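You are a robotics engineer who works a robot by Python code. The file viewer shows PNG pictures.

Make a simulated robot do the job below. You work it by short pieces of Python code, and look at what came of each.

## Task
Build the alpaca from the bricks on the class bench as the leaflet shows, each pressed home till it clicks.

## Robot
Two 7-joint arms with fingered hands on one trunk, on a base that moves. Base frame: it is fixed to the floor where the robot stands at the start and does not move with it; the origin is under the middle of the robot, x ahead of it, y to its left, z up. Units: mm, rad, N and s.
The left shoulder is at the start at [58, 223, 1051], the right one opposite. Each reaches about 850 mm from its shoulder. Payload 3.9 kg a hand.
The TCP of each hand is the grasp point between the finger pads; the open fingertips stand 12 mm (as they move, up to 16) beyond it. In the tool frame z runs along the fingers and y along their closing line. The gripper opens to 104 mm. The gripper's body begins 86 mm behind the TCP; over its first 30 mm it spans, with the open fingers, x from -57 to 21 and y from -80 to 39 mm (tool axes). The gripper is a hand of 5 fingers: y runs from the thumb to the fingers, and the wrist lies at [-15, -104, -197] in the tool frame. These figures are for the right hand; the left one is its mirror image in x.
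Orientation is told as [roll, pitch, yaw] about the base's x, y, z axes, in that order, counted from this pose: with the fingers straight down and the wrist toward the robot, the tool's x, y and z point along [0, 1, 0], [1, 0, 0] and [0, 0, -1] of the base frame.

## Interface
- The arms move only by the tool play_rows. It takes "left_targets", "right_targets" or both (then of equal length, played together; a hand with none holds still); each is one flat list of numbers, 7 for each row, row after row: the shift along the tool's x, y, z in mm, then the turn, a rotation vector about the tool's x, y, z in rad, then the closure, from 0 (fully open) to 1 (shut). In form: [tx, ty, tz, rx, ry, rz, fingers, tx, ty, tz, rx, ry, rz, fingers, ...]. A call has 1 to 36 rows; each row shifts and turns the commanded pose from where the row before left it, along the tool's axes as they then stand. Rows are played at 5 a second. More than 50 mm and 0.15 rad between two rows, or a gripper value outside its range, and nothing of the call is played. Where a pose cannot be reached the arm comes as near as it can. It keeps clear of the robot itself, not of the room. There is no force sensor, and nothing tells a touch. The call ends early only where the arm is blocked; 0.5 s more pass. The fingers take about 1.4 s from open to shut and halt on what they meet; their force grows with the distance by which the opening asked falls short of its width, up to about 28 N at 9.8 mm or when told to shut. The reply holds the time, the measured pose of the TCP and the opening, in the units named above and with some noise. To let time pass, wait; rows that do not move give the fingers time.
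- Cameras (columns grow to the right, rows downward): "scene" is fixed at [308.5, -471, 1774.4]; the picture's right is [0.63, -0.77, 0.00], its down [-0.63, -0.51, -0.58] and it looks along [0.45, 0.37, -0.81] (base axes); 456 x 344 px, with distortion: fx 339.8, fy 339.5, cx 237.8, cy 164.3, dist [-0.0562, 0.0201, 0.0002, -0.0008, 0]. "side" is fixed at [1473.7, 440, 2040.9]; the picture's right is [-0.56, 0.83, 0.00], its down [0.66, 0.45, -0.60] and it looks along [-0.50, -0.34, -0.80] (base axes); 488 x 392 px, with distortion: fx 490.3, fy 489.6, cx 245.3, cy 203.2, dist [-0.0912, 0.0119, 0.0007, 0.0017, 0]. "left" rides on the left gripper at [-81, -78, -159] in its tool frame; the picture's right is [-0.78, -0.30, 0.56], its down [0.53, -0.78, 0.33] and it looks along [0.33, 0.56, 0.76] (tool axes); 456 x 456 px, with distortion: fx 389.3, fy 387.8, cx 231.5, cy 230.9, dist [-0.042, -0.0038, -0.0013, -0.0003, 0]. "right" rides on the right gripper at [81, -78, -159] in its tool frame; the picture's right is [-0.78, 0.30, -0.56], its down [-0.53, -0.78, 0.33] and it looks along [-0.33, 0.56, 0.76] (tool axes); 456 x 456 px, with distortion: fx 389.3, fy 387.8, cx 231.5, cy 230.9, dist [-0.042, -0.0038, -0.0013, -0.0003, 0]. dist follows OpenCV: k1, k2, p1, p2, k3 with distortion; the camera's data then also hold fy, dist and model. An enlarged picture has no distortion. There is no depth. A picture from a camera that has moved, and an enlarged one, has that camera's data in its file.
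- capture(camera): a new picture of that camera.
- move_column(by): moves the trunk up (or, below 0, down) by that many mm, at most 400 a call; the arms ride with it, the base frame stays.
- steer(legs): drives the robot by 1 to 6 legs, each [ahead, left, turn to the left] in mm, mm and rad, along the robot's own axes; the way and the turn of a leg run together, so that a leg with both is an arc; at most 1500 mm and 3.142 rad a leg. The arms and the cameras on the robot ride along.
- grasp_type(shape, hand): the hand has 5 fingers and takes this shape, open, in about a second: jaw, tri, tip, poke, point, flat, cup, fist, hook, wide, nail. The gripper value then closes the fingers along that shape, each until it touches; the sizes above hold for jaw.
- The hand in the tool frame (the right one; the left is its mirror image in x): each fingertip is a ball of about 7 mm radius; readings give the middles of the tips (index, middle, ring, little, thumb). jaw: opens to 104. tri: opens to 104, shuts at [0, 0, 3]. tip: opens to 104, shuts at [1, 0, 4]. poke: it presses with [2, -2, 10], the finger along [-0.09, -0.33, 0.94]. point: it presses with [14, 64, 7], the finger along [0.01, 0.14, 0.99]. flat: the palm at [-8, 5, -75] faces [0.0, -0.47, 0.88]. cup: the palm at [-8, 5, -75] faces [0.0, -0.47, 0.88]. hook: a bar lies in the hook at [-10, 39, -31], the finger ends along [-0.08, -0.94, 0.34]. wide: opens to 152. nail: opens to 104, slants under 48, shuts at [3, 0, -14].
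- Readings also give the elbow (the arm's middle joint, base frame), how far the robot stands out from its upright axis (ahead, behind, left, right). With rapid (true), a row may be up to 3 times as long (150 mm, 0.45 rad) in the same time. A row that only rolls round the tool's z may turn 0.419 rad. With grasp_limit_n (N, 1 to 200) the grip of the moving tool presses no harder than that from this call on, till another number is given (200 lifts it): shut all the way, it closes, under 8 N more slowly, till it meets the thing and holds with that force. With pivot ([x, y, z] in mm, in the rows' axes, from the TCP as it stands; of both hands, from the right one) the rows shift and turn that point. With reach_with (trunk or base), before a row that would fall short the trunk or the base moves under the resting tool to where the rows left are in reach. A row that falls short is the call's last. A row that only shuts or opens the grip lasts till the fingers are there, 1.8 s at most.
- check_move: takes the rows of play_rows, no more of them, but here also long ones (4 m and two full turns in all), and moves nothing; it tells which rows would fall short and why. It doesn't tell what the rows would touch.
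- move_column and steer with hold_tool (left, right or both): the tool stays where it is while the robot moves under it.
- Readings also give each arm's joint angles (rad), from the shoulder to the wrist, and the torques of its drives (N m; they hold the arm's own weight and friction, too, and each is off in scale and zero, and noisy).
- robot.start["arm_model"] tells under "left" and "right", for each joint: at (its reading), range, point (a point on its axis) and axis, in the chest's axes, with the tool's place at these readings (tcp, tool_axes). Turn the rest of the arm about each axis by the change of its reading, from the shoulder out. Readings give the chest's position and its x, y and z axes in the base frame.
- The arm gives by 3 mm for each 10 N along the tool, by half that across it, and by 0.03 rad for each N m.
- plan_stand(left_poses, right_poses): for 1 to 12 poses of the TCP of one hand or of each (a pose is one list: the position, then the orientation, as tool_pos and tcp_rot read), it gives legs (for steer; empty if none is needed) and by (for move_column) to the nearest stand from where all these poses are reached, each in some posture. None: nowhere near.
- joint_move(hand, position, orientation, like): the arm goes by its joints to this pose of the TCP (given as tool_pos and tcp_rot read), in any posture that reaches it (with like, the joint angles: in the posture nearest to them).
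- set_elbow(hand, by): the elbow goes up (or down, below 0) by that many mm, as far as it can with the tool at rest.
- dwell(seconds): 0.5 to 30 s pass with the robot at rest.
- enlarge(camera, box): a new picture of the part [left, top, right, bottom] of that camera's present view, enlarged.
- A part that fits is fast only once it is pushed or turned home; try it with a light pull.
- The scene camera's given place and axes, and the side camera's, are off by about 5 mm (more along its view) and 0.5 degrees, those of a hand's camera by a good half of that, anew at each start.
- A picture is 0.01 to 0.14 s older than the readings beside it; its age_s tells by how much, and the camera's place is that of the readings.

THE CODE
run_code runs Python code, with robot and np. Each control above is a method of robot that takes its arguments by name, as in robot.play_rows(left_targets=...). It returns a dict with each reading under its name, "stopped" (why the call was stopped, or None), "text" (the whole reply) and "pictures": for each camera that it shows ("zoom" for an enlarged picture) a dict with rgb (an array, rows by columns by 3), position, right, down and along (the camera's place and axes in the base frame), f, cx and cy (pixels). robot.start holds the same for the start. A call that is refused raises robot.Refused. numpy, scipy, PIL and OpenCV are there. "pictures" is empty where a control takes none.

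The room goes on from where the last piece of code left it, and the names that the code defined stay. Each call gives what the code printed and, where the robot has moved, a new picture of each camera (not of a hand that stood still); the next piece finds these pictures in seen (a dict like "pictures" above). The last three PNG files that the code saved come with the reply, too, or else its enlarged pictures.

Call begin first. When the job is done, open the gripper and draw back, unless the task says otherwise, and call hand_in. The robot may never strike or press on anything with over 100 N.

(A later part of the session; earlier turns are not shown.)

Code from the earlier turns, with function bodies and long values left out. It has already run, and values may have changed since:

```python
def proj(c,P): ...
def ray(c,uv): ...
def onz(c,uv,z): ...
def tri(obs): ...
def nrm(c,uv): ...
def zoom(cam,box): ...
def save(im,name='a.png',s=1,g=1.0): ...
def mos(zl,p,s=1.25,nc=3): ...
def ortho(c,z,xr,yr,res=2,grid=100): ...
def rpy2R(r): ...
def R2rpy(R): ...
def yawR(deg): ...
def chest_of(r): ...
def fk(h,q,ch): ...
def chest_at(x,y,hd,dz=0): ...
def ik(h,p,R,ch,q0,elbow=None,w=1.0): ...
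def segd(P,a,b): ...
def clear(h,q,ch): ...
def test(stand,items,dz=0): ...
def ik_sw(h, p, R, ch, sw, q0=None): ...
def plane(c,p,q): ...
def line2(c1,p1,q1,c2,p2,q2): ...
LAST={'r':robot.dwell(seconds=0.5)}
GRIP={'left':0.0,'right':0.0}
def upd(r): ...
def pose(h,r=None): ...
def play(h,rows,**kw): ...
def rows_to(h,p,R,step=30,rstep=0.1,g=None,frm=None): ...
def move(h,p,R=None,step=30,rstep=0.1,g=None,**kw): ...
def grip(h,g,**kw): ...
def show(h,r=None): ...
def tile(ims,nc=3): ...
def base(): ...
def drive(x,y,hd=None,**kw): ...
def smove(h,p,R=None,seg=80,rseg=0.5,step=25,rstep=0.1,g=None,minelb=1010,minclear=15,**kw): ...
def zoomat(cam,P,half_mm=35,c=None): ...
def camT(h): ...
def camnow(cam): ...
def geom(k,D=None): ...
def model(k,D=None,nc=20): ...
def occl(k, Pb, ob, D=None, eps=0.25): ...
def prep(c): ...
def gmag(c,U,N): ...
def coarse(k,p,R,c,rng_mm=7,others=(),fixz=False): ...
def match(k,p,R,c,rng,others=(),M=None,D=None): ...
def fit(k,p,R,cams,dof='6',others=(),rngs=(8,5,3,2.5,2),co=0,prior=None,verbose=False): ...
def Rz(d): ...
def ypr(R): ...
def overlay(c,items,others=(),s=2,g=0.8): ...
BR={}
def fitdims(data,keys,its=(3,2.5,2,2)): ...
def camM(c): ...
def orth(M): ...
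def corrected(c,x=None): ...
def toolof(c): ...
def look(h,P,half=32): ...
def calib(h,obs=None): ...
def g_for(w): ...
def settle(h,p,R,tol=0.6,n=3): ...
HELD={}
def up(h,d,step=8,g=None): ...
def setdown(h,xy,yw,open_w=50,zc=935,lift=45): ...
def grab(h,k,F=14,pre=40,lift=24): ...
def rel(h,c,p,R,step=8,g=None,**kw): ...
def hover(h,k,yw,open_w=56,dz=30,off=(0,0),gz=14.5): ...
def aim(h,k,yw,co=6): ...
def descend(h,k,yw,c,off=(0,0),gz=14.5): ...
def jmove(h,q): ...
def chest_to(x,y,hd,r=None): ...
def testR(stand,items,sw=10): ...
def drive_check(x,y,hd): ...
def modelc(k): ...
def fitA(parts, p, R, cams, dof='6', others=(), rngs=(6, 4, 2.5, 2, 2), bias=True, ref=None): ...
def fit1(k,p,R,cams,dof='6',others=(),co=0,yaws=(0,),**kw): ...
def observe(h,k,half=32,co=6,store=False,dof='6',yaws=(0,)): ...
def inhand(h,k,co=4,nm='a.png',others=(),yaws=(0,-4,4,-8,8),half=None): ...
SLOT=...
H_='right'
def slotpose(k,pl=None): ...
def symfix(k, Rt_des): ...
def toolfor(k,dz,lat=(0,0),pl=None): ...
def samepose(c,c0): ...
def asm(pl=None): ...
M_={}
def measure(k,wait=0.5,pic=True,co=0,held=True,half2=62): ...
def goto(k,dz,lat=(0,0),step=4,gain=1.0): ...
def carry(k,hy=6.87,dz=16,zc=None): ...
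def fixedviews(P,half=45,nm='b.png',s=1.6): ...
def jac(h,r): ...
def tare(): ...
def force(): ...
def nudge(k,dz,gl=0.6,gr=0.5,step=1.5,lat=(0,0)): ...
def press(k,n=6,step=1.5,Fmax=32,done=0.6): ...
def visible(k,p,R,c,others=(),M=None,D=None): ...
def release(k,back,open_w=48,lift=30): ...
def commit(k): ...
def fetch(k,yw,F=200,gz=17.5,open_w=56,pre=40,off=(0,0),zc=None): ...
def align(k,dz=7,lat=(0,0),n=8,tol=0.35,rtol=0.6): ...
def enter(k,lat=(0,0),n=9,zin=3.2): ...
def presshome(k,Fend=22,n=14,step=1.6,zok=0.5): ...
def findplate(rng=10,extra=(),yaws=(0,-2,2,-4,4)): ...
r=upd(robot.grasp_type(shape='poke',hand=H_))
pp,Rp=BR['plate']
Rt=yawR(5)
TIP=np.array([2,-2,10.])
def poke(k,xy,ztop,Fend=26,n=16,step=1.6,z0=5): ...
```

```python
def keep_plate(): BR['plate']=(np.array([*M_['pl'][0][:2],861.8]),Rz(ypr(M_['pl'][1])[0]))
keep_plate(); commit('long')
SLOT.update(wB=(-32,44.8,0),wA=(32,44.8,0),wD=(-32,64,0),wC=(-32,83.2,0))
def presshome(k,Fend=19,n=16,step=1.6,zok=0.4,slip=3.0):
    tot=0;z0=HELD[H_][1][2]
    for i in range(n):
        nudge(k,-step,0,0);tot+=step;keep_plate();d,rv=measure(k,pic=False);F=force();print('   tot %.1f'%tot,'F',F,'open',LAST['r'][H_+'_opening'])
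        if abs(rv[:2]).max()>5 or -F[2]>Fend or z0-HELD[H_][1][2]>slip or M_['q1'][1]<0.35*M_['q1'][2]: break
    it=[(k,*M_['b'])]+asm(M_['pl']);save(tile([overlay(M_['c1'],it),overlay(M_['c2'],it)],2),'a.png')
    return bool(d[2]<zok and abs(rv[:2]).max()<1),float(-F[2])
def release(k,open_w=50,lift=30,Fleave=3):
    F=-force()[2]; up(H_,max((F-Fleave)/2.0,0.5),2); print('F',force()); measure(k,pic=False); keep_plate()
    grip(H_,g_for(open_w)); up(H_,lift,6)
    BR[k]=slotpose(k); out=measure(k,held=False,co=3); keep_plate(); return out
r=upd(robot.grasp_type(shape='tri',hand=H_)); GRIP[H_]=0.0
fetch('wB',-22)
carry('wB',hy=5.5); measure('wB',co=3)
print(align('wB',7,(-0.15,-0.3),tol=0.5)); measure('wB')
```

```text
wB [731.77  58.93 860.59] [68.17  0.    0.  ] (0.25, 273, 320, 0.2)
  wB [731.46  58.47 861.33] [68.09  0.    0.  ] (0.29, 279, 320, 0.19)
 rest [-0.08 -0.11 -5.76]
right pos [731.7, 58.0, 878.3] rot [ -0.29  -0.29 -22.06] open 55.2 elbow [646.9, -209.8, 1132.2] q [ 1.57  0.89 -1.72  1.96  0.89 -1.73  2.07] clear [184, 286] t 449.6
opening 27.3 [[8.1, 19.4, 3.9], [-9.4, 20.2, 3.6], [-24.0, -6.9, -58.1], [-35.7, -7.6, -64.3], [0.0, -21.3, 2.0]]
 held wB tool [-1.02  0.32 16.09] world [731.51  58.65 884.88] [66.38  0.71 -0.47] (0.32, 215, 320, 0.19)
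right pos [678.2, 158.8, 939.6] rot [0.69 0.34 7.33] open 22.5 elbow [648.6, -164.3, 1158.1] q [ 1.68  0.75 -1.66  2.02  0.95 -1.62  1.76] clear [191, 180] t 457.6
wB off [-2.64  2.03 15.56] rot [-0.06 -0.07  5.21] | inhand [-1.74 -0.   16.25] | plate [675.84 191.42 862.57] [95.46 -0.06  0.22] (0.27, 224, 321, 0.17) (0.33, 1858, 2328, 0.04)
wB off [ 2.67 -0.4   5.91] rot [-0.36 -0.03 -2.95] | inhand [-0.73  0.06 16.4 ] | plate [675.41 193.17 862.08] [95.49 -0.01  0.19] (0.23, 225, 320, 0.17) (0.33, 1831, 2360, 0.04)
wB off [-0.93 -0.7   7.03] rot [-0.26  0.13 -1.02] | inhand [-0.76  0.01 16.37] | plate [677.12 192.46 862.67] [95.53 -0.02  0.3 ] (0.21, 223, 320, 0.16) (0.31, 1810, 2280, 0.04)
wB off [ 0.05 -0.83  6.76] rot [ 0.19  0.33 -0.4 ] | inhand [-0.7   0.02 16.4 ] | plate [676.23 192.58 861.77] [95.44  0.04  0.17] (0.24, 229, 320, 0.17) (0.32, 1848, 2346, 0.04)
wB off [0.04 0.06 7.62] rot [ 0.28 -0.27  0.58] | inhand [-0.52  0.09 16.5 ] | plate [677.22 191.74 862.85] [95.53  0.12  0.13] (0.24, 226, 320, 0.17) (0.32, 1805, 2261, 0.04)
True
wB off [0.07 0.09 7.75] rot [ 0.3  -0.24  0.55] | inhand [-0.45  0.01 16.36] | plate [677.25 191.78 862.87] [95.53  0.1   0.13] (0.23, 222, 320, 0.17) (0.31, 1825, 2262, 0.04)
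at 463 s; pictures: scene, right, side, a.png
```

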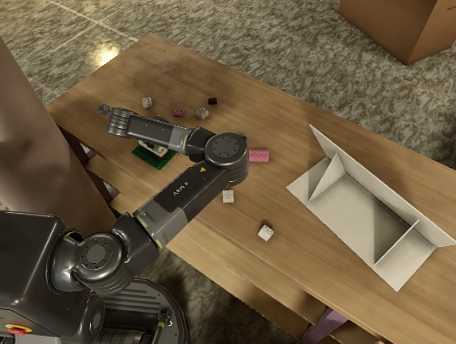

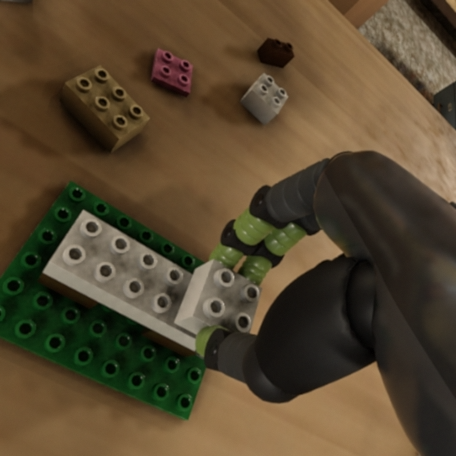

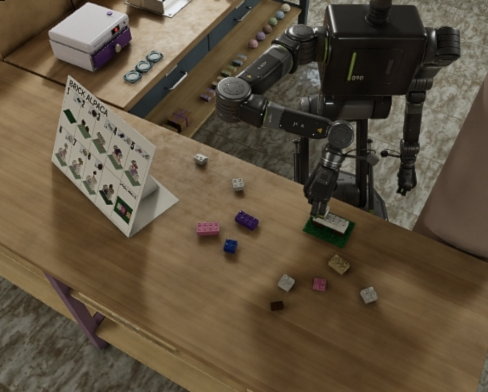

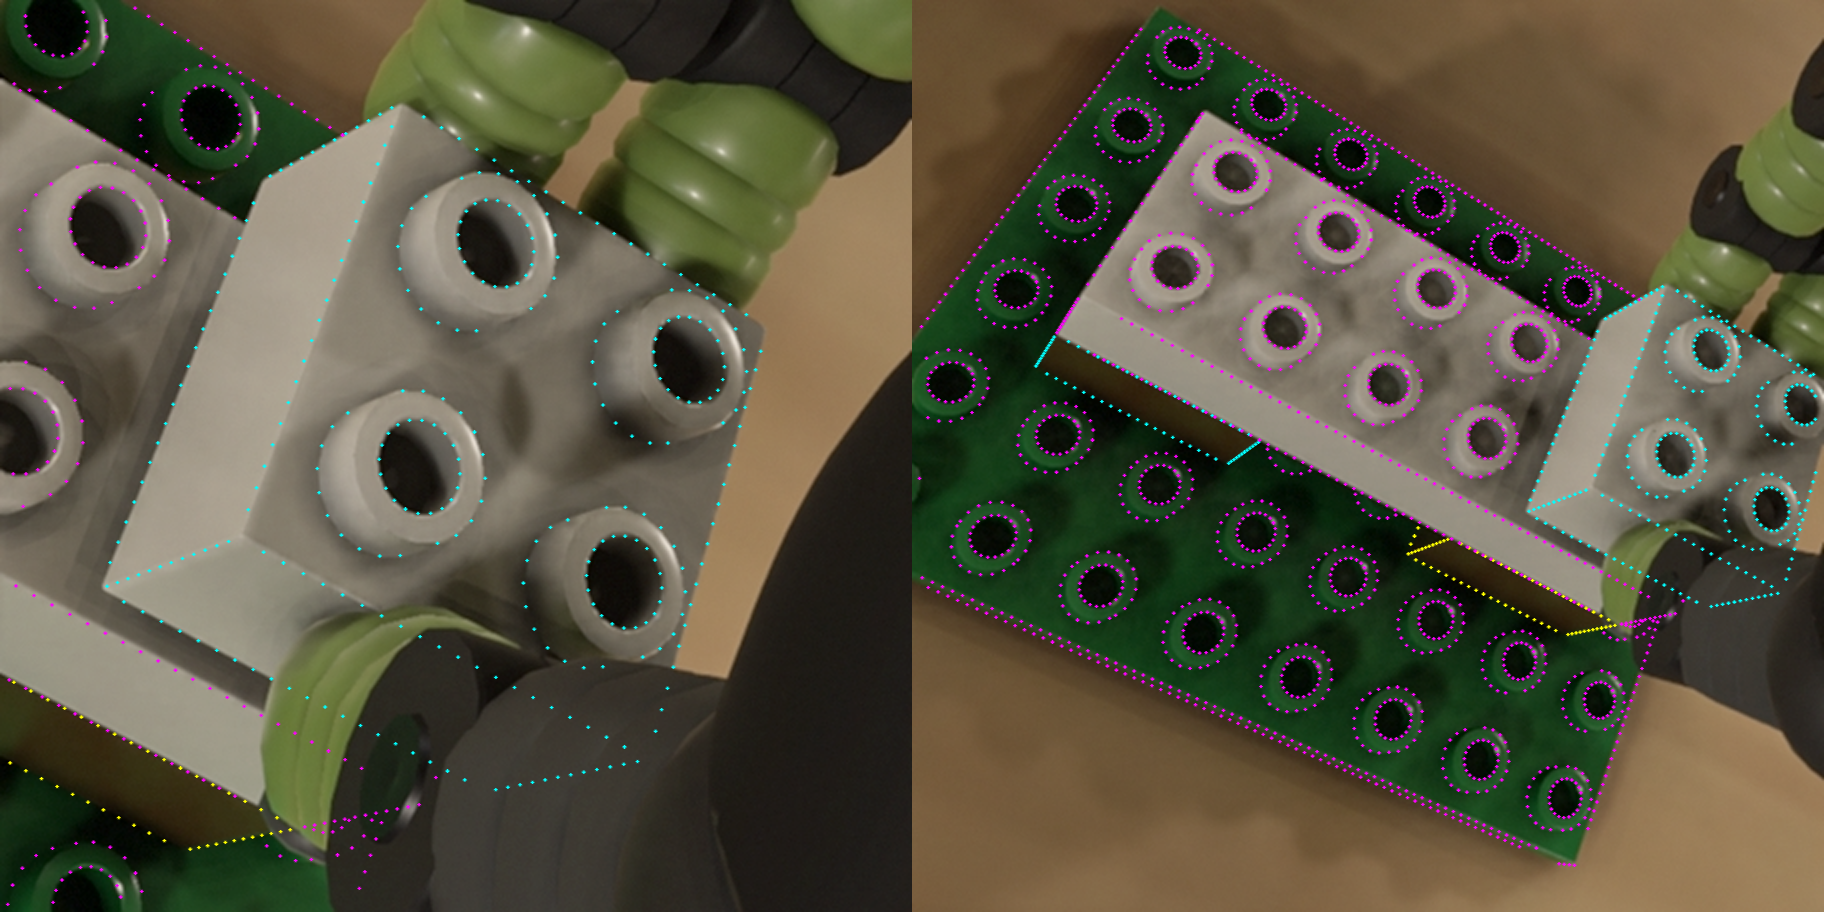

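```python
ok=enter('wB',(-0.15,-0.2),zin=3.5); print(ok)
if ok:
    ok,F=presshome('wB'); print(ok,F)
    if ok: release('wB')
```

```text
wB off [-0.22 -0.09  6.42] rot [ 0.26 -0.3   0.07] | inhand [-0.47  0.03 16.39] | plate [675.74 191.54 862.2 ] [95.42  0.1   0.17] (0.24, 225, 320, 0.17) (0.32, 1812, 2284, 0.04)
   F [-0.25 -0.32  0.45]
wB off [-0.24 -0.13  4.86] rot [ 0.26 -0.27  0.07] | inhand [-0.47  0.03 16.38] | plate [676.12 191.01 861.83] [95.43  0.08  0.19] (0.23, 226, 320, 0.17) (0.32, 1801, 2273, 0.04)
   F [-0.28 -0.46  0.56]
wB off [0.52 0.84 3.32] rot [-0.34 -0.04 -0.79] | inhand [-0.09 -0.71 16.71] | plate [674.81 194.36 862.46] [95.51 -0.08  0.22] (0.6, 97, 320, 0.32) (0.32, 1861, 2334, 0.04)
   F [-0.34 -0.41  0.47]
True
wB off [-0.42 -0.64  2.94] rot [ 0.83 -0.02 -0.95] | inhand [-1.16  0.27 16.4 ] | plate [676.48 191.94 860.87] [95.33  0.02  0.23] (0.25, 224, 319, 0.17) (0.31, 1894, 2374, 0.04)
   tot 1.6 F [ 0.4   0.6  -2.23] open 21.8
wB off [-0.62 -0.63  2.2 ] rot [ 1.17 -0.56  0.23] | inhand [-0.94  0.16 16.28] | plate [677.11 190.98 861.73] [95.21  0.1   0.17] (0.27, 227, 320, 0.18) (0.32, 1771, 2256, 0.04)
   tot 3.2 F [ 0.71 -0.03 -4.06] open 21.9
wB off [-0.58 -0.58  2.14] rot [ 1.16 -0.42  0.27] | inhand [-0.96  0.1  16.09] | plate [677.13 190.91 861.69] [95.25  0.11  0.17] (0.26, 226, 320, 0.17) (0.32, 1779, 2256, 0.04)
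   tot 4.8 F [ 0.79  0.59 -5.51] open 21.9
wB off [-0.6  -0.62  1.88] rot [1.18 0.09 0.3 ] | inhand [-1.04  0.02 15.95] | plate [677.16 192.54 861.7 ] [95.3   0.02  0.2 ] (0.24, 219, 320, 0.17) (0.33, 1753, 2256, 0.04)
   tot 6.4 F [ 0.62  0.86 -6.98] open 21.9
wB off [-0.58 -0.66 -0.53] rot [1.09 0.13 0.22] | inhand [-1.02  0.11 15.94] | plate [676.98 192.88 862.29] [95.25 -0.04  0.21] (0.32, 219, 320, 0.18) (0.33, 1769, 2280, 0.04)
   tot 8.0 F [ 1.33  1.46 -7.34] open 21.9
wB off [-0.53 -0.56 -0.86] rot [-0.11  0.28  0.09] | inhand [-0.94 -0.24 15.64] | plate [677.8  192.82 861.81] [95.38  0.    0.14] (0.27, 212, 320, 0.17) (0.32, 1820, 2259, 0.04)
   tot 9.6 F [  0.15   3.25 -11.09] open 22.0
wB off [-0.43 -0.44 -0.7 ] rot [-0.07  0.24  0.06] | inhand [-0.62 -0.26 15.42] | plate [677.8  192.81 861.83] [95.41 -0.    0.12] (0.34, 210, 320, 0.18) (0.32, 1778, 2252, 0.04)
   tot 11.2 F [ -1.22   2.93 -11.3 ] open 22.0
wB off [-0.57 -0.67 -0.97] rot [-0.26  0.29  0.08] | inhand [-0.85 -0.05 15.4 ] | plate [677.2  193.84 861.2 ] [95.2   0.    0.26] (0.33, 220, 320, 0.18) (0.31, 1757, 2249, 0.04)
   tot 12.8 F [ -1.83   3.6  -14.91] open 22.1
wB off [-0.55 -0.61 -0.91] rot [-0.21  0.27  0.11] | inhand [-0.76 -0.13 15.32] | plate [677.18 193.82 861.15] [95.18  0.02  0.25] (0.31, 211, 320, 0.17) (0.33, 1774, 2247, 0.04)
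   tot 14.4 F [ -1.11   3.   -15.12] open 22.1
wB off [-0.54 -0.62 -0.9 ] rot [-0.19  0.24  0.11] | inhand [-1.03 -0.56 15.01] | plate [677.9  192.45 861.18] [95.17  0.08  0.3 ] (0.29, 218, 320, 0.18) (0.33, 1758, 2271, 0.04)
   tot 16.0 F [  1.54   2.73 -16.4 ] open 22.6
wB off [-0.56 -0.65 -0.95] rot [-0.22  0.22  0.1 ] | inhand [-1.09 -0.53 14.75] | plate [677.88 192.48 861.11] [95.18  0.08  0.28] (0.3, 218, 320, 0.17) (0.34, 1794, 2252, 0.04)
   tot 17.6 F [  0.85   2.75 -20.22] open 22.7
True 20.223829033398076
F [-1.78 -1.71 -6.1 ]
wB off [-0.52 -0.62 -0.84] rot [-0.26  0.26  0.16] | inhand [-0.7  -0.29 15.41] | plate [677.96 192.51 861.13] [95.18  0.08  0.27] (0.32, 216, 320, 0.18) (0.32, 1760, 2246, 0.04)
wB off [-0.43 -0.48 -0.92] rot [-0.1   0.18  0.03] | inhand [-0.15  0.7  40.94] | plate [678.48 192.78 862.69] [95.15  0.01  0.12] (0.27, 223, 320, 0.19) (0.3, 1861, 2324, 0.04)
at 484 s; pictures: scene, right, side, a.png
```

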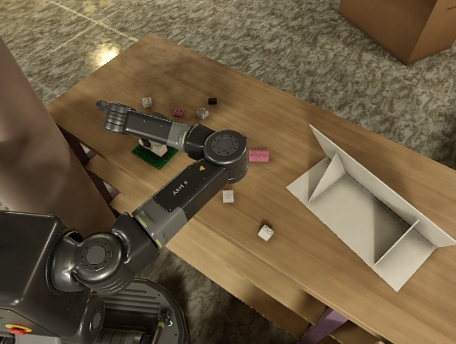

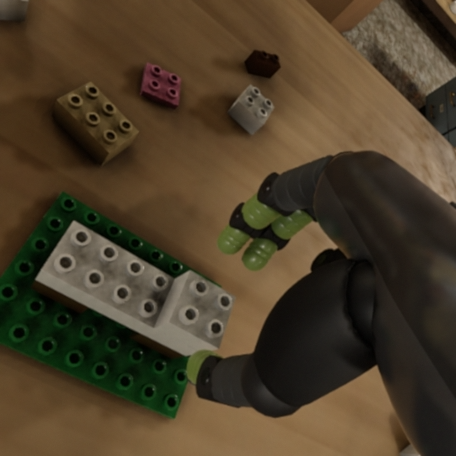

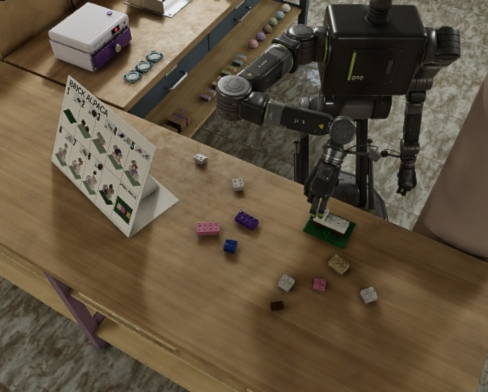

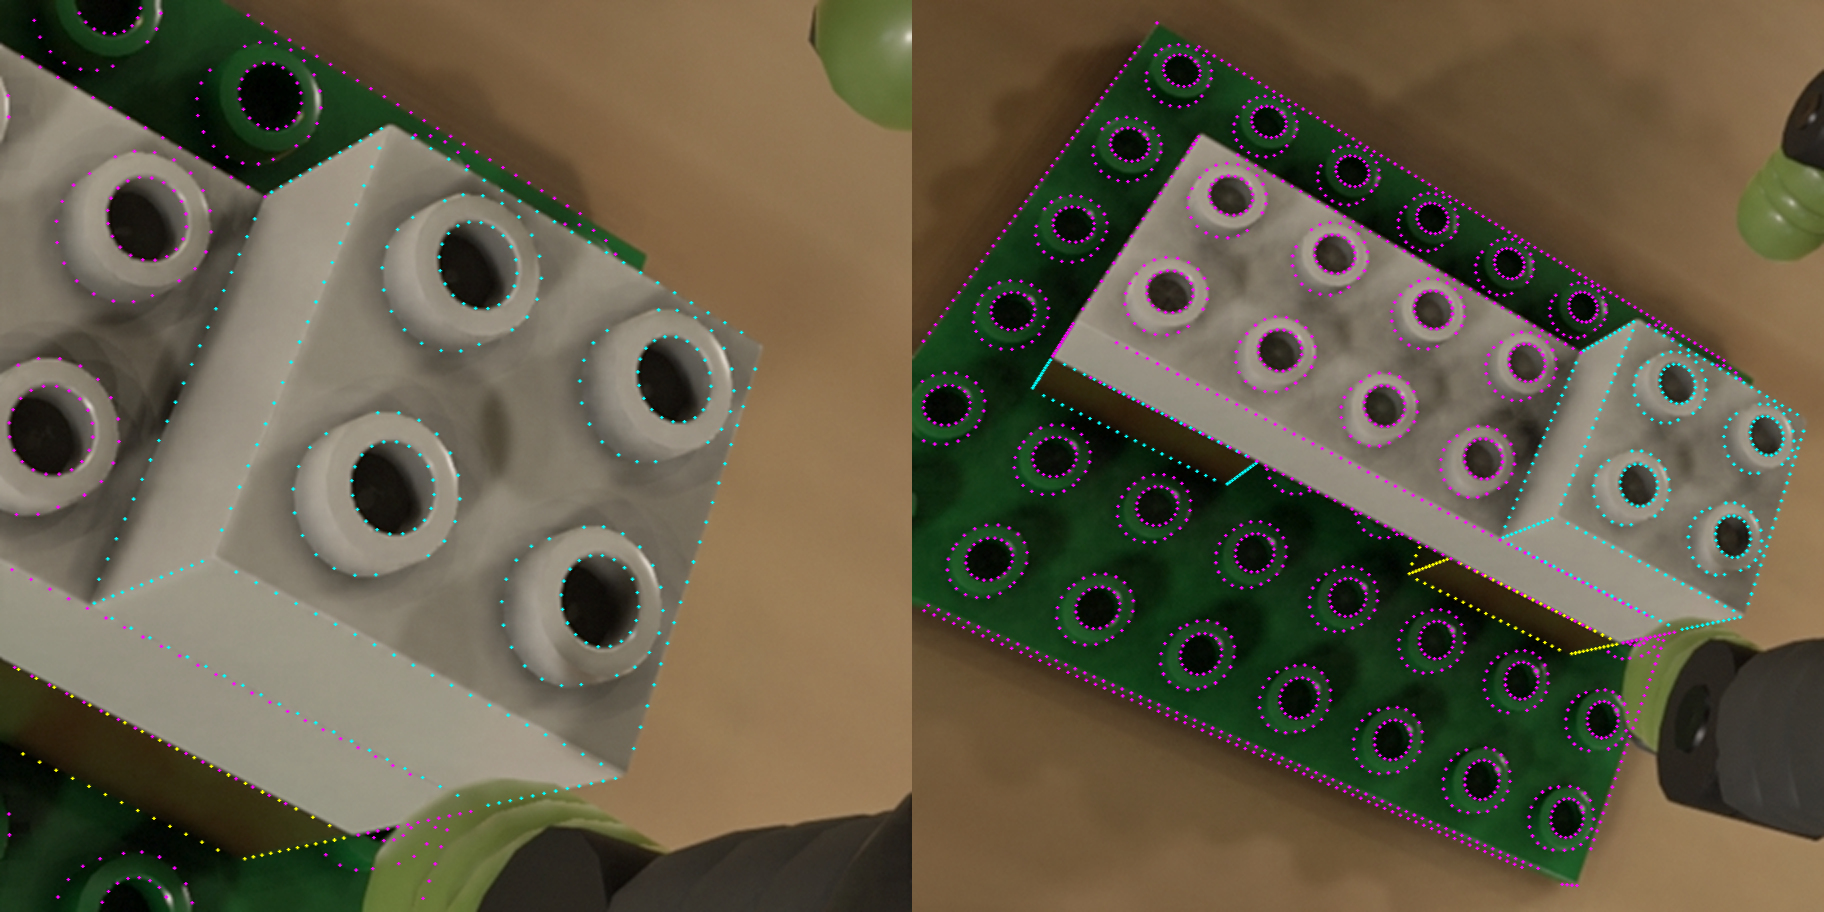

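```python
_measure=measure
def measure(k,wait=0.5,pic=True,co=0,held=True,half2=62):
    old=HELD.get(H_),BR[k]
    d,rv=_measure(k,wait,pic,co,held,half2)
    if M_['q1'][1]<0.45*M_['q1'][2] and co==0 and held:
        HELD[H_]=old[0]; d,rv=_measure(k,0,pic,4,held,half2)
    return d,rv
commit('wB')
fetch('wA',44)
carry('wA',hy=5.2); measure('wA',co=3)
print(align('wA',7,(-0.5,-0.5),tol=0.5)); measure('wA')
```

```text
wA [ 701.84 -114.48  860.48] [134.17   0.     0.  ] (0.38, 235, 321, 0.23)
  wA [ 701.92 -113.44  860.31] [134.03   0.     0.  ] (0.4, 225, 320, 0.21)
 rest [ 0.39  1.47 -3.22]
right pos [703.7, -113.2, 877.2] rot [ 0.   -0.11 44.18] open 54.0 elbow [468.6, -432.9, 1140.2] q [ 1.59  1.79 -1.79  2.18  1.21 -0.74  0.36] clear [124, 472] t 493.8
opening 21.7 [[9.9, 18.9, 3.9], [-7.1, 19.4, 4.1], [-24.6, -7.2, -61.1], [-35.6, -8.2, -65.3], [0.0, -20.6, 2.9]]
 held wA tool [ 1.21  0.44 16.42] world [ 700.82 -112.17  884.79] [136.67   0.63   0.02] (0.27, 223, 320, 0.17)
right pos [679.1, 223.2, 941.3] rot [0.57 0.   2.69] open 21.5 elbow [649.6, -89.7, 1159.6] q [ 1.68  0.53 -1.66  1.8   0.97 -1.67  1.83] clear [223, 122] t 506.9
wA off [-0.31 -3.56 17.39] rot [ 0.15 -0.19 -2.75] | inhand [ 1.27  0.52 16.47] | plate [678.01 193.19 863.18] [95.21 -0.02  0.19] (0.29, 225, 320, 0.17) (0.29, 1593, 2396, 0.06)
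wA off [-1.65 -0.55  7.74] rot [ 0.2  -0.94  1.78] | inhand [ 0.84  0.43 16.44] | plate [677.32 192.69 862.29] [95.17  0.02  0.2 ] (0.28, 222, 320, 0.17) (0.33, 1478, 2373, 0.06)
wA off [-0.45 -0.77  6.48] rot [ 0.26 -0.21  0.77] | inhand [ 0.8   0.46 16.52] | plate [676.79 192.81 862.41] [95.14  0.11  0.14] (0.28, 230, 320, 0.17) (0.32, 1490, 2407, 0.06)
wA off [-1.08 -0.25  6.79] rot [-0.17  0.71 -1.01] | inhand [ 0.89  0.37 16.36] | plate [677.04 194.84 862.02] [95.17  0.02  0.13] (0.26, 220, 320, 0.17) (0.33, 1456, 2364, 0.06)
wA off [-0.23 -1.2   6.82] rot [-0.39  0.32 -0.82] | inhand [ 0.55  0.31 16.26] | plate [677.02 192.37 862.87] [95.09 -0.03  0.23] (0.24, 225, 320, 0.17) (0.31, 1461, 2389, 0.06)
wA off [-1.13  0.69  7.32] rot [ 0.26  0.18 -0.35] | inhand [ 0.55  0.3  16.21] | plate [676.81 193.95 861.06] [95.15 -0.11  0.3 ] (0.29, 224, 320, 0.17) (0.33, 1461, 2361, 0.06)
wA off [-0.25 -0.56  7.  ] rot [-0.15 -0.14  0.19] | inhand [ 0.48  0.37 16.36] | plate [677.78 192.82 861.4 ] [95.17  0.08  0.08] (0.28, 230, 320, 0.17) (0.32, 1441, 2363, 0.06)
True
wA off [-0.68 -0.47  7.19] rot [ 0.01 -0.37  1.56] | inhand [ 0.09  0.27 16.24] | plate [677.83 192.84 861.33] [95.16  0.09  0.09] (0.25, 226, 320, 0.17) (0.31, 1418, 2375, 0.06)
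at 515 s; pictures: scene, right, side, a.png
```

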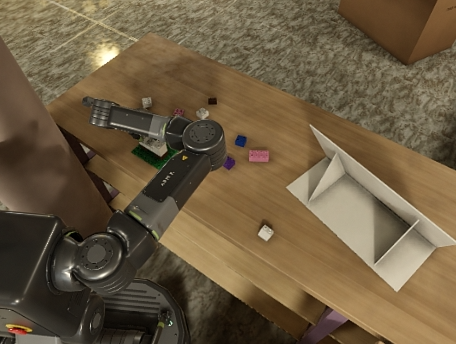

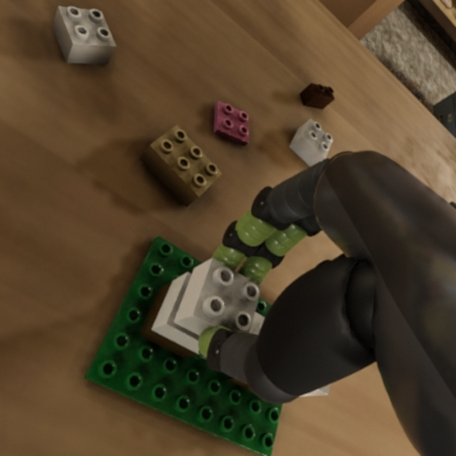

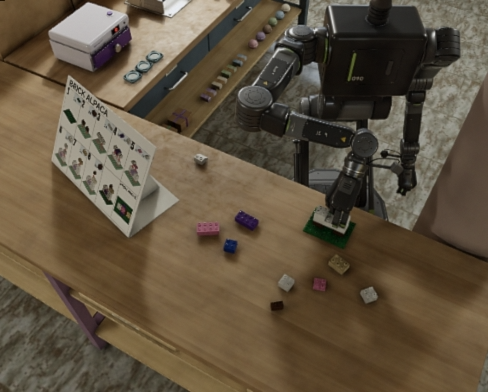

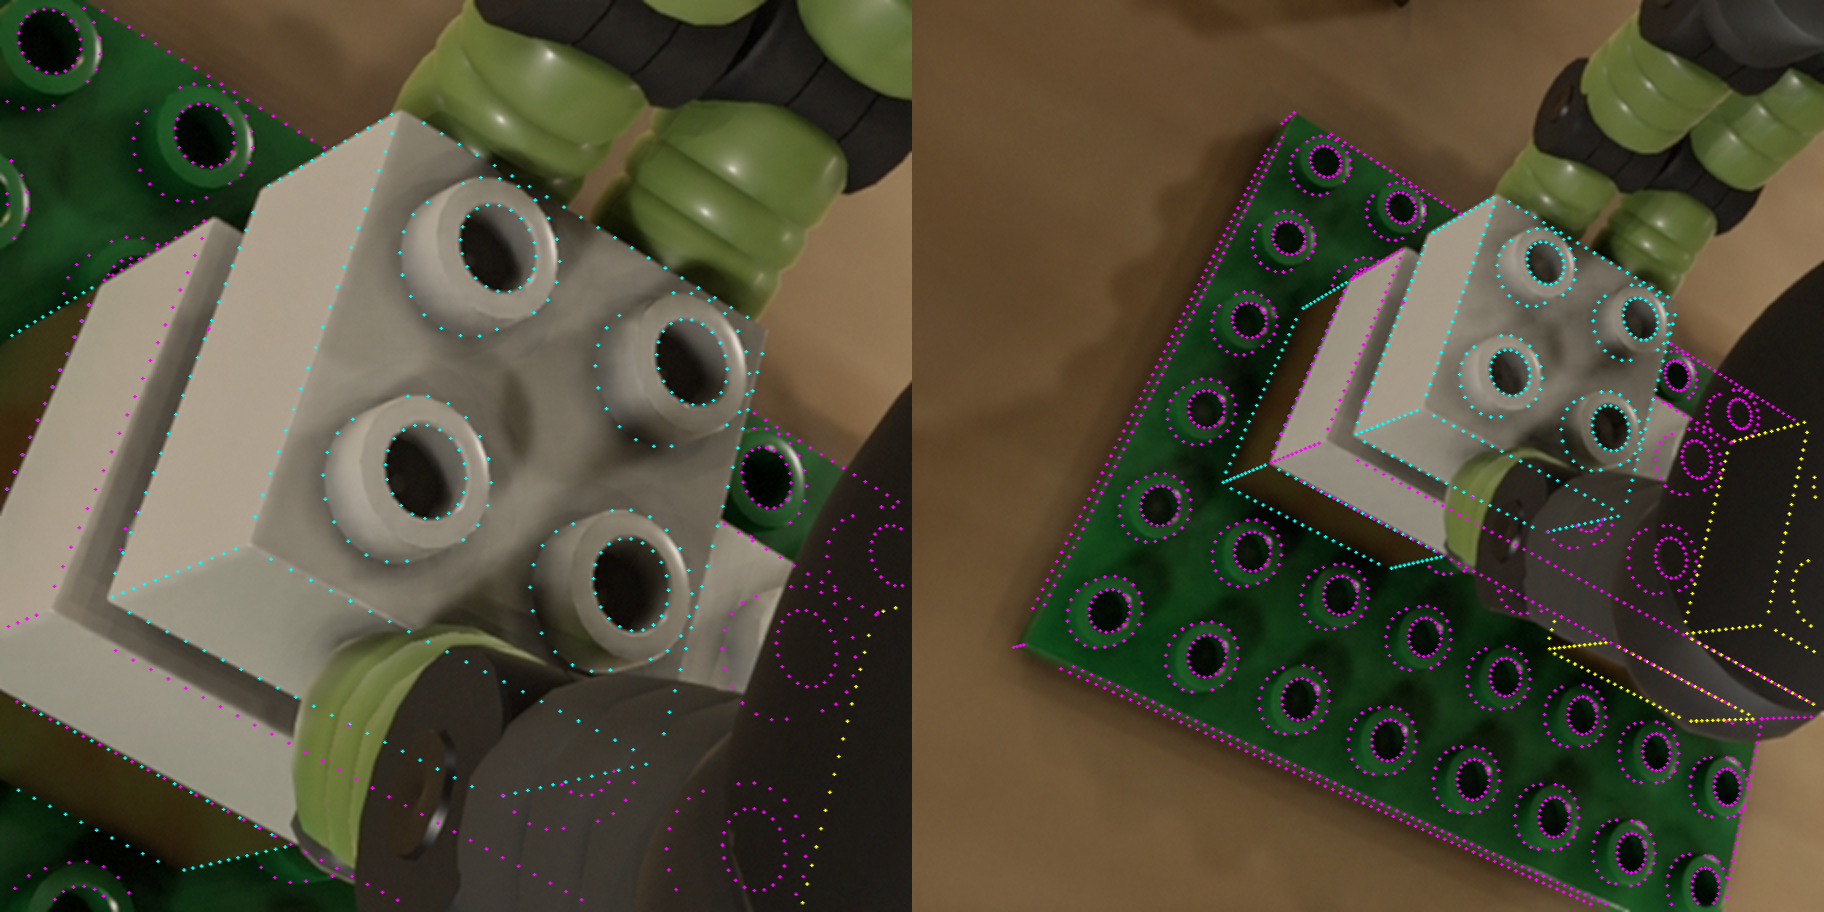

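```python
ok=enter('wA',(-0.5,-0.5),zin=3.1); print(ok)
if ok:
    ok,F=presshome('wA'); print(ok,F)
    if ok: release('wA')
```

```text
wA off [-0.62 -0.31  6.93] rot [ 0.39 -0.09  0.63] | inhand [ 0.08  0.25 16.23] | plate [677.31 192.99 862.48] [95.19 -0.02  0.18] (0.26, 229, 320, 0.17) (0.34, 1438, 2386, 0.06)
   F [ 0.1   0.06 -0.2 ]
wA off [-0.3  -0.73  5.81] rot [-0.36  0.05  0.16] | inhand [ 0.11  0.22 16.18] | plate [677.55 192.98 862.11] [95.12  0.09  0.1 ] (0.28, 228, 320, 0.17) (0.33, 1451, 2394, 0.06)
   F [ 0.13 -0.   -0.17]
wA off [ 0.45 -0.14  4.23] rot [ 0.26 -0.16  1.67] | inhand [ 0.63  0.25 16.22] | plate [677.64 193.1  862.35] [95.19  0.09  0.21] (0.27, 233, 320, 0.17) (0.31, 1436, 2422, 0.06)
   F [-0.07 -0.   -0.25]
wA off [-0.79 -0.41  3.11] rot [-0.42  0.58 -1.44] | inhand [ 0.76  0.29 16.26] | plate [676.08 193.41 862.84] [95.35  0.05  0.21] (0.25, 222, 320, 0.17) (0.34, 1413, 2397, 0.06)
   F [-0.11  0.   -0.45]
wA off [-0.6  -0.6   2.59] rot [-0.16  0.45  0.07] | inhand [ 0.63  0.24 16.04] | plate [677.15 193.76 861.94] [94.28  0.05  0.14] (0.28, 223, 320, 0.17) (0.32, 1431, 2415, 0.06)
   F [-0.34  0.54 -2.82]
True
wA off [-0.64 -0.63  2.46] rot [-0.19  0.48  0.08] | inhand [ 0.55  0.27 16.  ] | plate [677.1  193.82 862.01] [94.26  0.06  0.17] (0.27, 224, 321, 0.17) (0.32, 1428, 2413, 0.06)
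   tot 1.6 F [-0.48  0.56 -3.86] open 21.8
wA off [-0.59 -0.64  2.14] rot [-0.19  0.65  0.06] | inhand [ 0.5   0.16 15.68] | plate [675.9  193.88 862.81] [94.23  0.05  0.14] (0.25, 227, 321, 0.17) (0.33, 1449, 2429, 0.06)
   tot 3.2 F [ 0.4   1.26 -7.75] open 21.8
wA off [-0.63 -0.65  1.32] rot [-0.05  0.41  0.09] | inhand [ 0.55  0.1  15.66] | plate [676.62 194.07 862.31] [94.32 -0.09  0.11] (0.27, 223, 321, 0.17) (0.33, 1453, 2435, 0.06)
   tot 4.8 F [ 1.46  0.83 -8.4 ] open 21.8
wA off [-0.83 -0.77 -0.46] rot [0.18 0.48 0.2 ] | inhand [ 0.01  0.35 15.94] | plate [677.61 195.35 861.01] [94.48  0.01  0.14] (0.32, 220, 320, 0.19) (0.33, 1457, 2463, 0.06)
   tot 6.4 F [ 0.98  2.03 -8.15] open 21.5
wA off [-0.46 -0.36 -0.46] rot [0.22 0.27 0.23] | inhand [ 0.37 -0.1  15.3 ] | plate [676.47 194.47 861.6 ] [94.32 -0.02  0.09] (0.21, 212, 320, 0.17) (0.33, 1444, 2440, 0.06)
   tot 8.0 F [  1.96   1.47 -11.22] open 21.5
wA off [-0.44 -0.3  -0.38] rot [0.16 0.29 0.22] | inhand [ 0.24 -0.11 15.1 ] | plate [676.48 194.47 861.59] [94.31 -0.02  0.14] (0.22, 205, 320, 0.17) (0.33, 1446, 2452, 0.06)
   tot 9.6 F [  1.72   2.78 -13.53] open 21.6
wA off [-0.44 -0.3  -0.41] rot [0.24 0.27 0.22] | inhand [ 0.26 -0.19 14.94] | plate [676.54 194.5  861.64] [94.32  0.    0.12] (0.23, 203, 320, 0.18) (0.33, 1422, 2440, 0.06)
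   tot 11.2 F [  2.39   2.51 -15.19] open 21.6
wA off [-0.42 -0.29 -0.45] rot [0.19 0.31 0.22] | inhand [ 0.19 -0.08 14.78] | plate [678.27 194.96 862.72] [94.45  0.01  0.12] (0.23, 207, 320, 0.17) (0.33, 1426, 2447, 0.06)
   tot 12.8 F [  0.8    2.65 -18.35] open 21.6
wA off [-0.4  -0.31 -0.43] rot [0.27 0.28 0.21] | inhand [ 0.09 -0.3  14.55] | plate [678.3  195.01 862.76] [94.45  0.03  0.06] (0.18, 210, 320, 0.17) (0.34, 1424, 2447, 0.06)
   tot 14.4 F [  3.06   3.82 -20.22] open 22.1
True 20.218678077937724
F [-0.88 -1.2  -6.61]
wA off [-0.48 -0.35 -0.47] rot [0.21 0.27 0.2 ] | inhand [ 0.45  0.01 15.41] | plate [678.46 193.27 862.43] [94.39  0.13 -0.03] (0.22, 206, 320, 0.17) (0.31, 1408, 2431, 0.06)
wA off [-0.39 -0.28 -0.55] rot [0.12 0.33 0.23] | inhand [ 0.11 -0.04 41.4 ] | plate [676.9  194.26 861.89] [94.43  0.01  0.19] (0.2, 209, 321, 0.18) (0.31, 1695, 2552, 0.05)
at 535 s; pictures: scene, right, side, a.png
```

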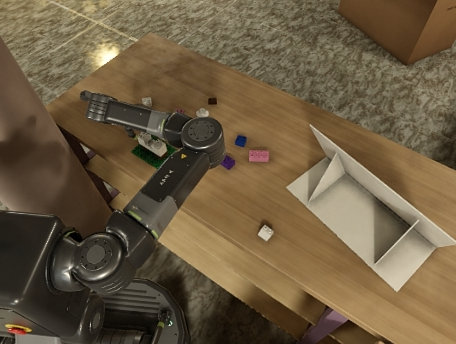

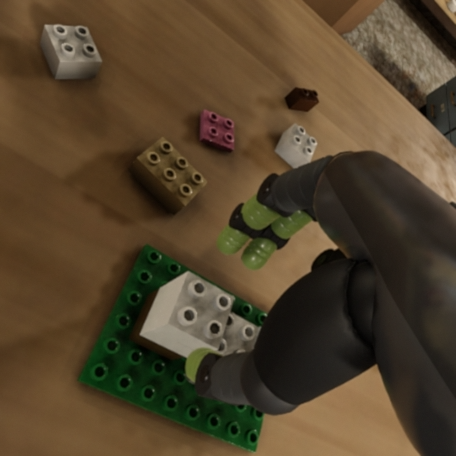

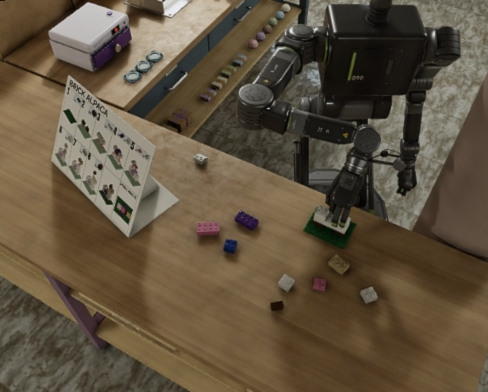

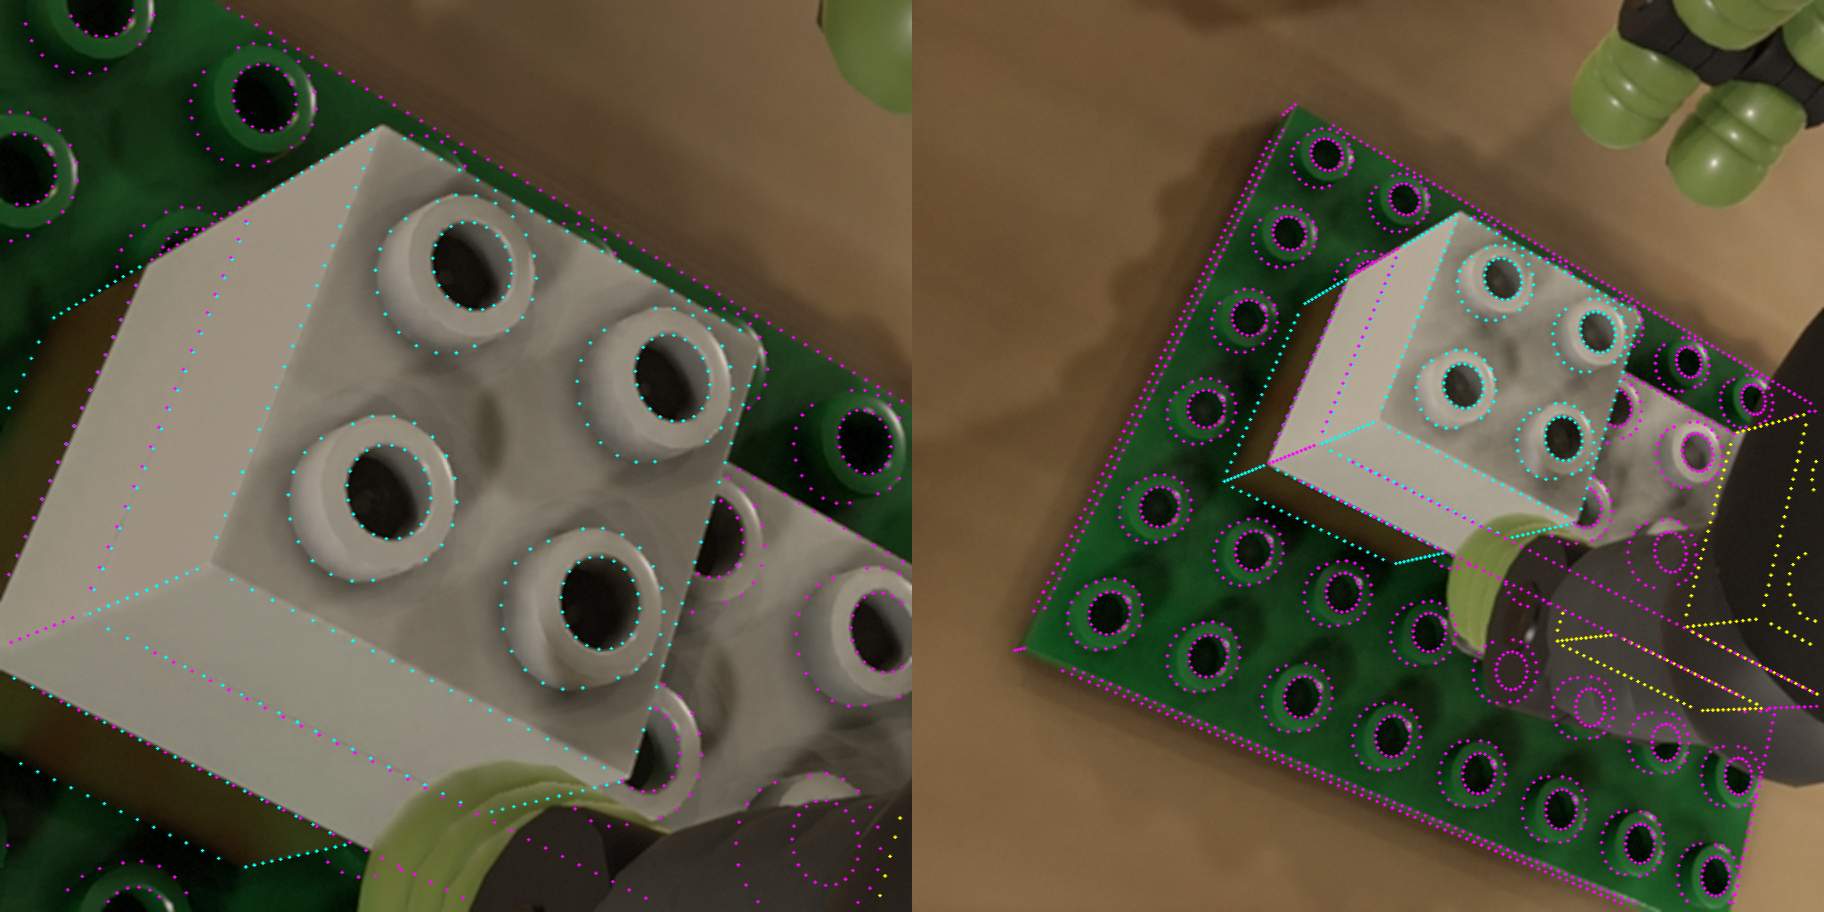

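```python
commit('wA')
fetch('purple',90,open_w=86,pre=72)
carry('purple',hy=4.4,dz=32); measure('purple',co=3)
```

```text
purple [795.41 -16.83 860.37] [90.08  0.    0.  ] (0.27, 486, 547, 0.11)
  purple [795.69 -15.81 861.61] [90.05  0.    0.  ] (0.28, 487, 548, 0.1)
 rest [-1.94 -0.22 -1.77]
right pos [796.6, -15.6, 878.0] rot [-0.17  0.34 89.9 ] open 88.2 elbow [596.5, -325.7, 1128.0] q [ 1.47  1.27 -1.58  1.49  2.04 -0.97 -0.93] clear [94, 471] t 545.4
opening 64.0 [[8.3, 36.2, 4.3], [-8.7, 37.6, 3.8], [-24.5, -7.4, -55.3], [-36.9, -7.9, -61.1], [0.1, -40.3, 4.0]]
 held purple tool [ 0.08 -0.26 16.83] world [796.41 -15.69 884.7 ] [90.47 -0.89  0.19] (0.24, 444, 546, 0.13)
right pos [676.9, 194.6, 954.9] rot [-0.06  1.55  3.72] open 50.2 elbow [656.9, -118.1, 1169.1] q [ 1.72  0.61 -1.67  1.88  1.03 -1.66  1.8 ] clear [211, 145] t 557.4
purple off [ 1.32  2.   30.72] rot [ 0.41 -0.07 -0.45] | inhand [ 0.08 -0.63 16.41] | plate [676.76 194.01 863.02] [94.44 -0.08  0.29] (0.28, 404, 546, 0.13) (0.29, 1827, 2667, 0.06)
at 558 s; pictures: scene, right, side, a.png
```

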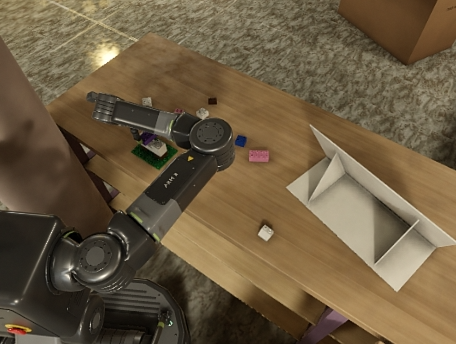

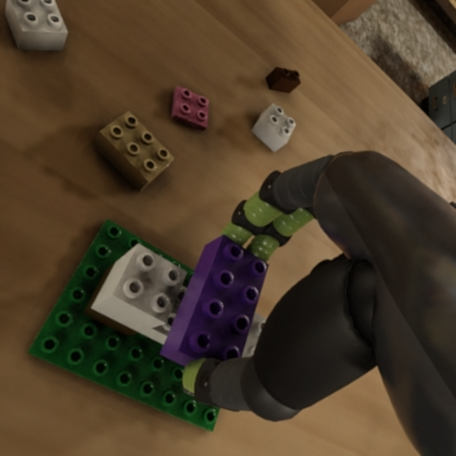

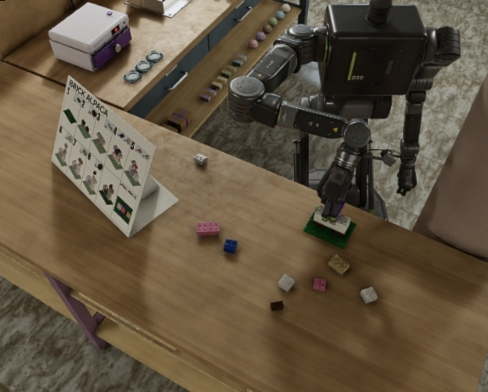

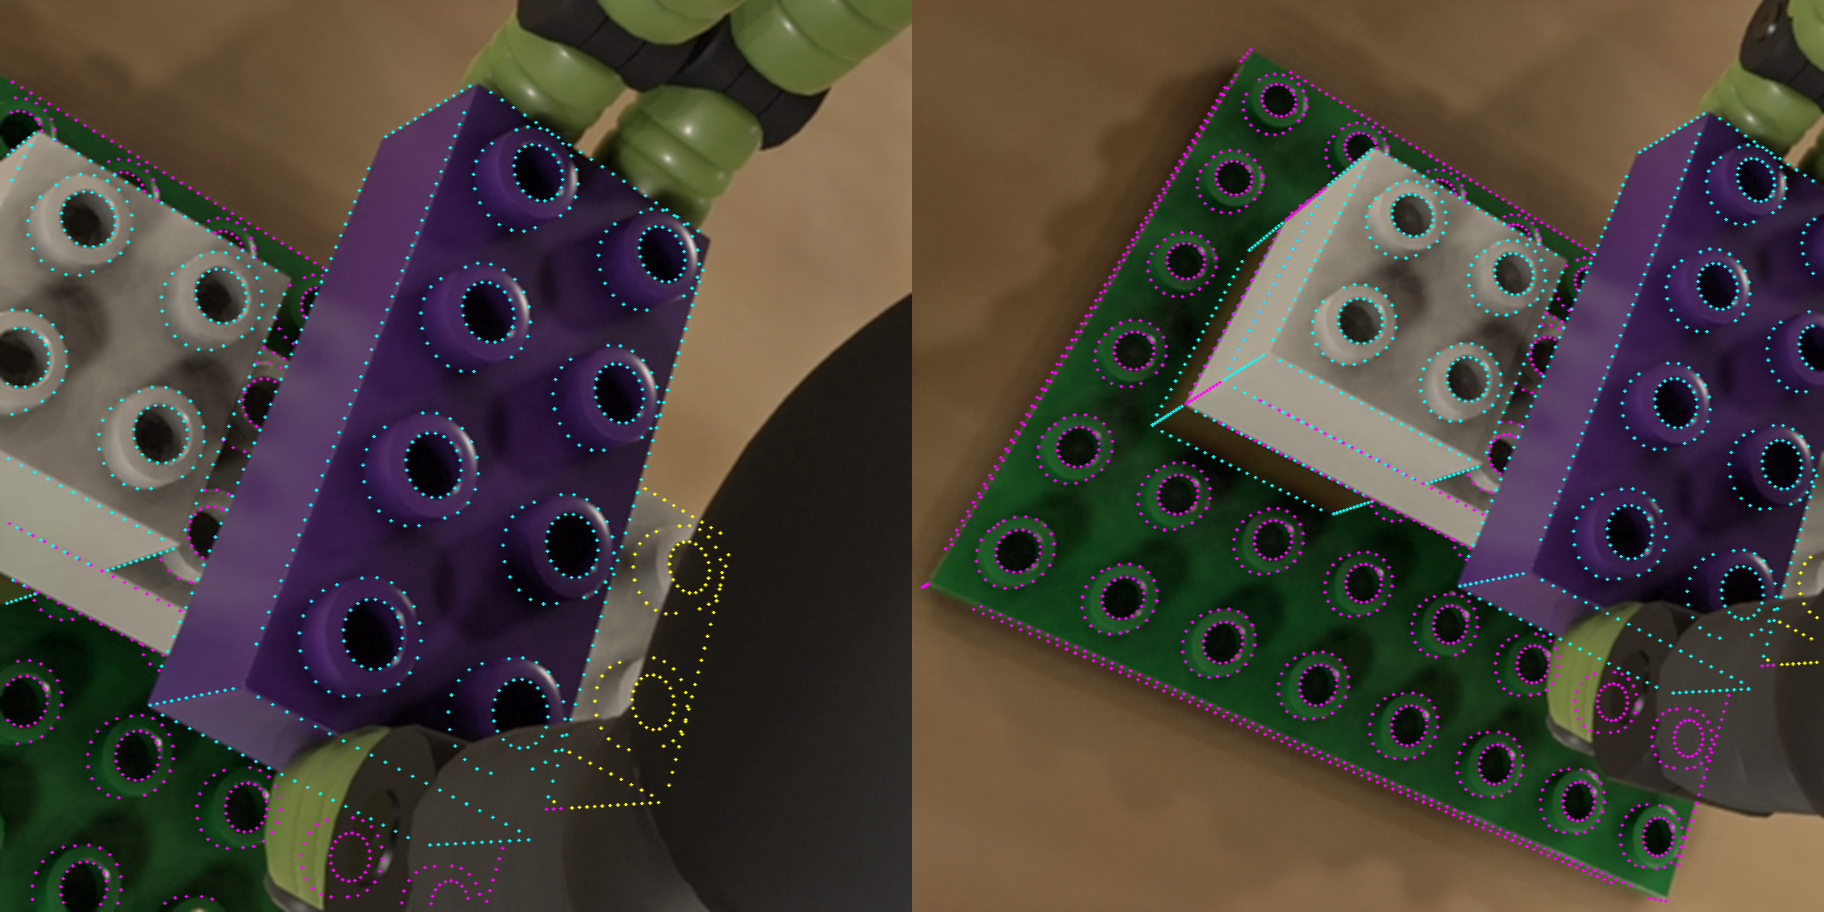

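```python
lat=(-0.35,-0.35)
print(align('purple',21,lat,tol=0.35,rtol=0.5,n=8)); tare()
for i in range(10):
    d=M_['d']; bad=abs(d[0]-lat[0])>0.45 or abs(M_['rv']).max()>0.8; F=force()
    nudge('purple',0 if ((bad and d[2]<20.3 and d[2]>17.8) or F[2]<-3) else -1.2,0.6,0.6,lat=lat); d,rv=measure('purple',pic=False); print('   F',force())
    if d[2]<16.5: break
measure('purple',wait=0)
```

```text
purple off [-0.35 -1.34 21.29] rot [0.03 0.34 0.05] | inhand [ 0.04 -0.61 16.45] | plate [676.41 194.67 861.77] [94.46 -0.01  0.31] (0.26, 389, 546, 0.13) (0.29, 1806, 2676, 0.05)
purple off [-0.06 -0.01 20.11] rot [-0.02  0.4   0.06] | inhand [ 0.02 -0.59 16.46] | plate [676.87 194.75 861.62] [94.52 -0.04  0.35] (0.27, 400, 546, 0.13) (0.28, 1817, 2644, 0.05)
purple off [-0.23 -0.89 21.41] rot [-0.15 -0.38  0.05] | inhand [ 0.02 -0.58 16.52] | plate [676.9  194.24 862.16] [94.48  0.04  0.31] (0.29, 393, 546, 0.13) (0.29, 1805, 2663, 0.05)
purple off [ 0.77  0.18 21.51] rot [0.1  0.41 0.35] | inhand [ 0.16 -0.79 16.36] | plate [676.72 194.91 862.14] [94.41 -0.06  0.28] (0.3, 387, 546, 0.13) (0.29, 1817, 2684, 0.05)
purple off [-1.44 -0.28 21.28] rot [0.08 0.37 0.31] | inhand [ 0.19 -0.8  16.36] | plate [675.76 193.27 862.06] [94.42  0.09  0.34] (0.26, 393, 546, 0.13) (0.3, 1782, 2616, 0.05)
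purple off [ 0.05  0.01 20.89] rot [-0.39  0.2  -0.96] | inhand [ 0.54 -0.82 16.45] | plate [678.3  194.14 862.13] [94.53  0.02  0.19] (0.26, 394, 547, 0.13) (0.28, 1788, 2656, 0.05)
purple off [ 0.15 -1.34 20.91] rot [-0.18 -0.28 -0.43] | inhand [ 0.59 -0.85 16.34] | plate [675.99 195.45 860.76] [94.44 -0.06  0.38] (0.27, 403, 547, 0.13) (0.29, 1820, 2701, 0.05)
purple off [ 0.21  0.18 20.77] rot [ 0.13 -0.02  0.09] | inhand [ 0.55 -0.81 16.41] | plate [677.38 193.97 861.96] [94.54  0.06  0.33] (0.28, 396, 547, 0.13) (0.28, 1797, 2695, 0.05)
False
purple off [ 0.19  0.23 20.72] rot [ 0.17 -0.01  0.07] | inhand [ 0.57 -0.84 16.37] | plate [677.42 193.99 862.05] [94.55  0.05  0.31] (0.29, 402, 547, 0.13) (0.3, 1822, 2695, 0.05)
   F [-0.21 -0.14  0.25]
purple off [-0.65 -0.77 18.19] rot [0.37 1.29 0.7 ] | inhand [ 0.25 -0.96 16.46] | plate [676.44 194.02 861.76] [94.52 -0.05  0.38] (0.3, 395, 547, 0.13) (0.29, 1825, 2700, 0.05)
   F [-0.13 -0.36 -0.23]
purple off [-0.03 -1.12 17.99] rot [-0.08  0.45  0.28] | inhand [ 0.13 -0.9  16.59] | plate [677.27 193.63 862.15] [94.54 -0.06  0.32] (0.29, 395, 547, 0.13) (0.27, 1803, 2706, 0.05)
   F [ 0.14  0.   -0.04]
purple off [-0.55 -0.36 16.8 ] rot [-0.05  0.32  0.24] | inhand [ 0.21 -0.94 16.54] | plate [676.43 193.85 862.07] [94.57 -0.    0.37] (0.26, 398, 547, 0.12) (0.27, 1762, 2672, 0.05)
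   F [-0.11 -0.01  0.13]
purple off [-0.26 -0.49 15.47] rot [-0.17  0.48 -0.32] | inhand [ 0.47 -0.94 16.62] | plate [676.7  193.97 860.79] [94.52 -0.02  0.34] (0.28, 378, 524, 0.13) (0.29, 1796, 2707, 0.05)
   F [-0.31 -0.14  0.43]
purple off [-0.24 -0.46 15.5 ] rot [-0.14  0.47 -0.33] | inhand [ 0.5  -0.98 16.57] | plate [676.7  193.97 860.81] [94.52 -0.02  0.34] (0.29, 381, 524, 0.13) (0.29, 1791, 2708, 0.05)
at 572 s; pictures: scene, right, side, a.png
```

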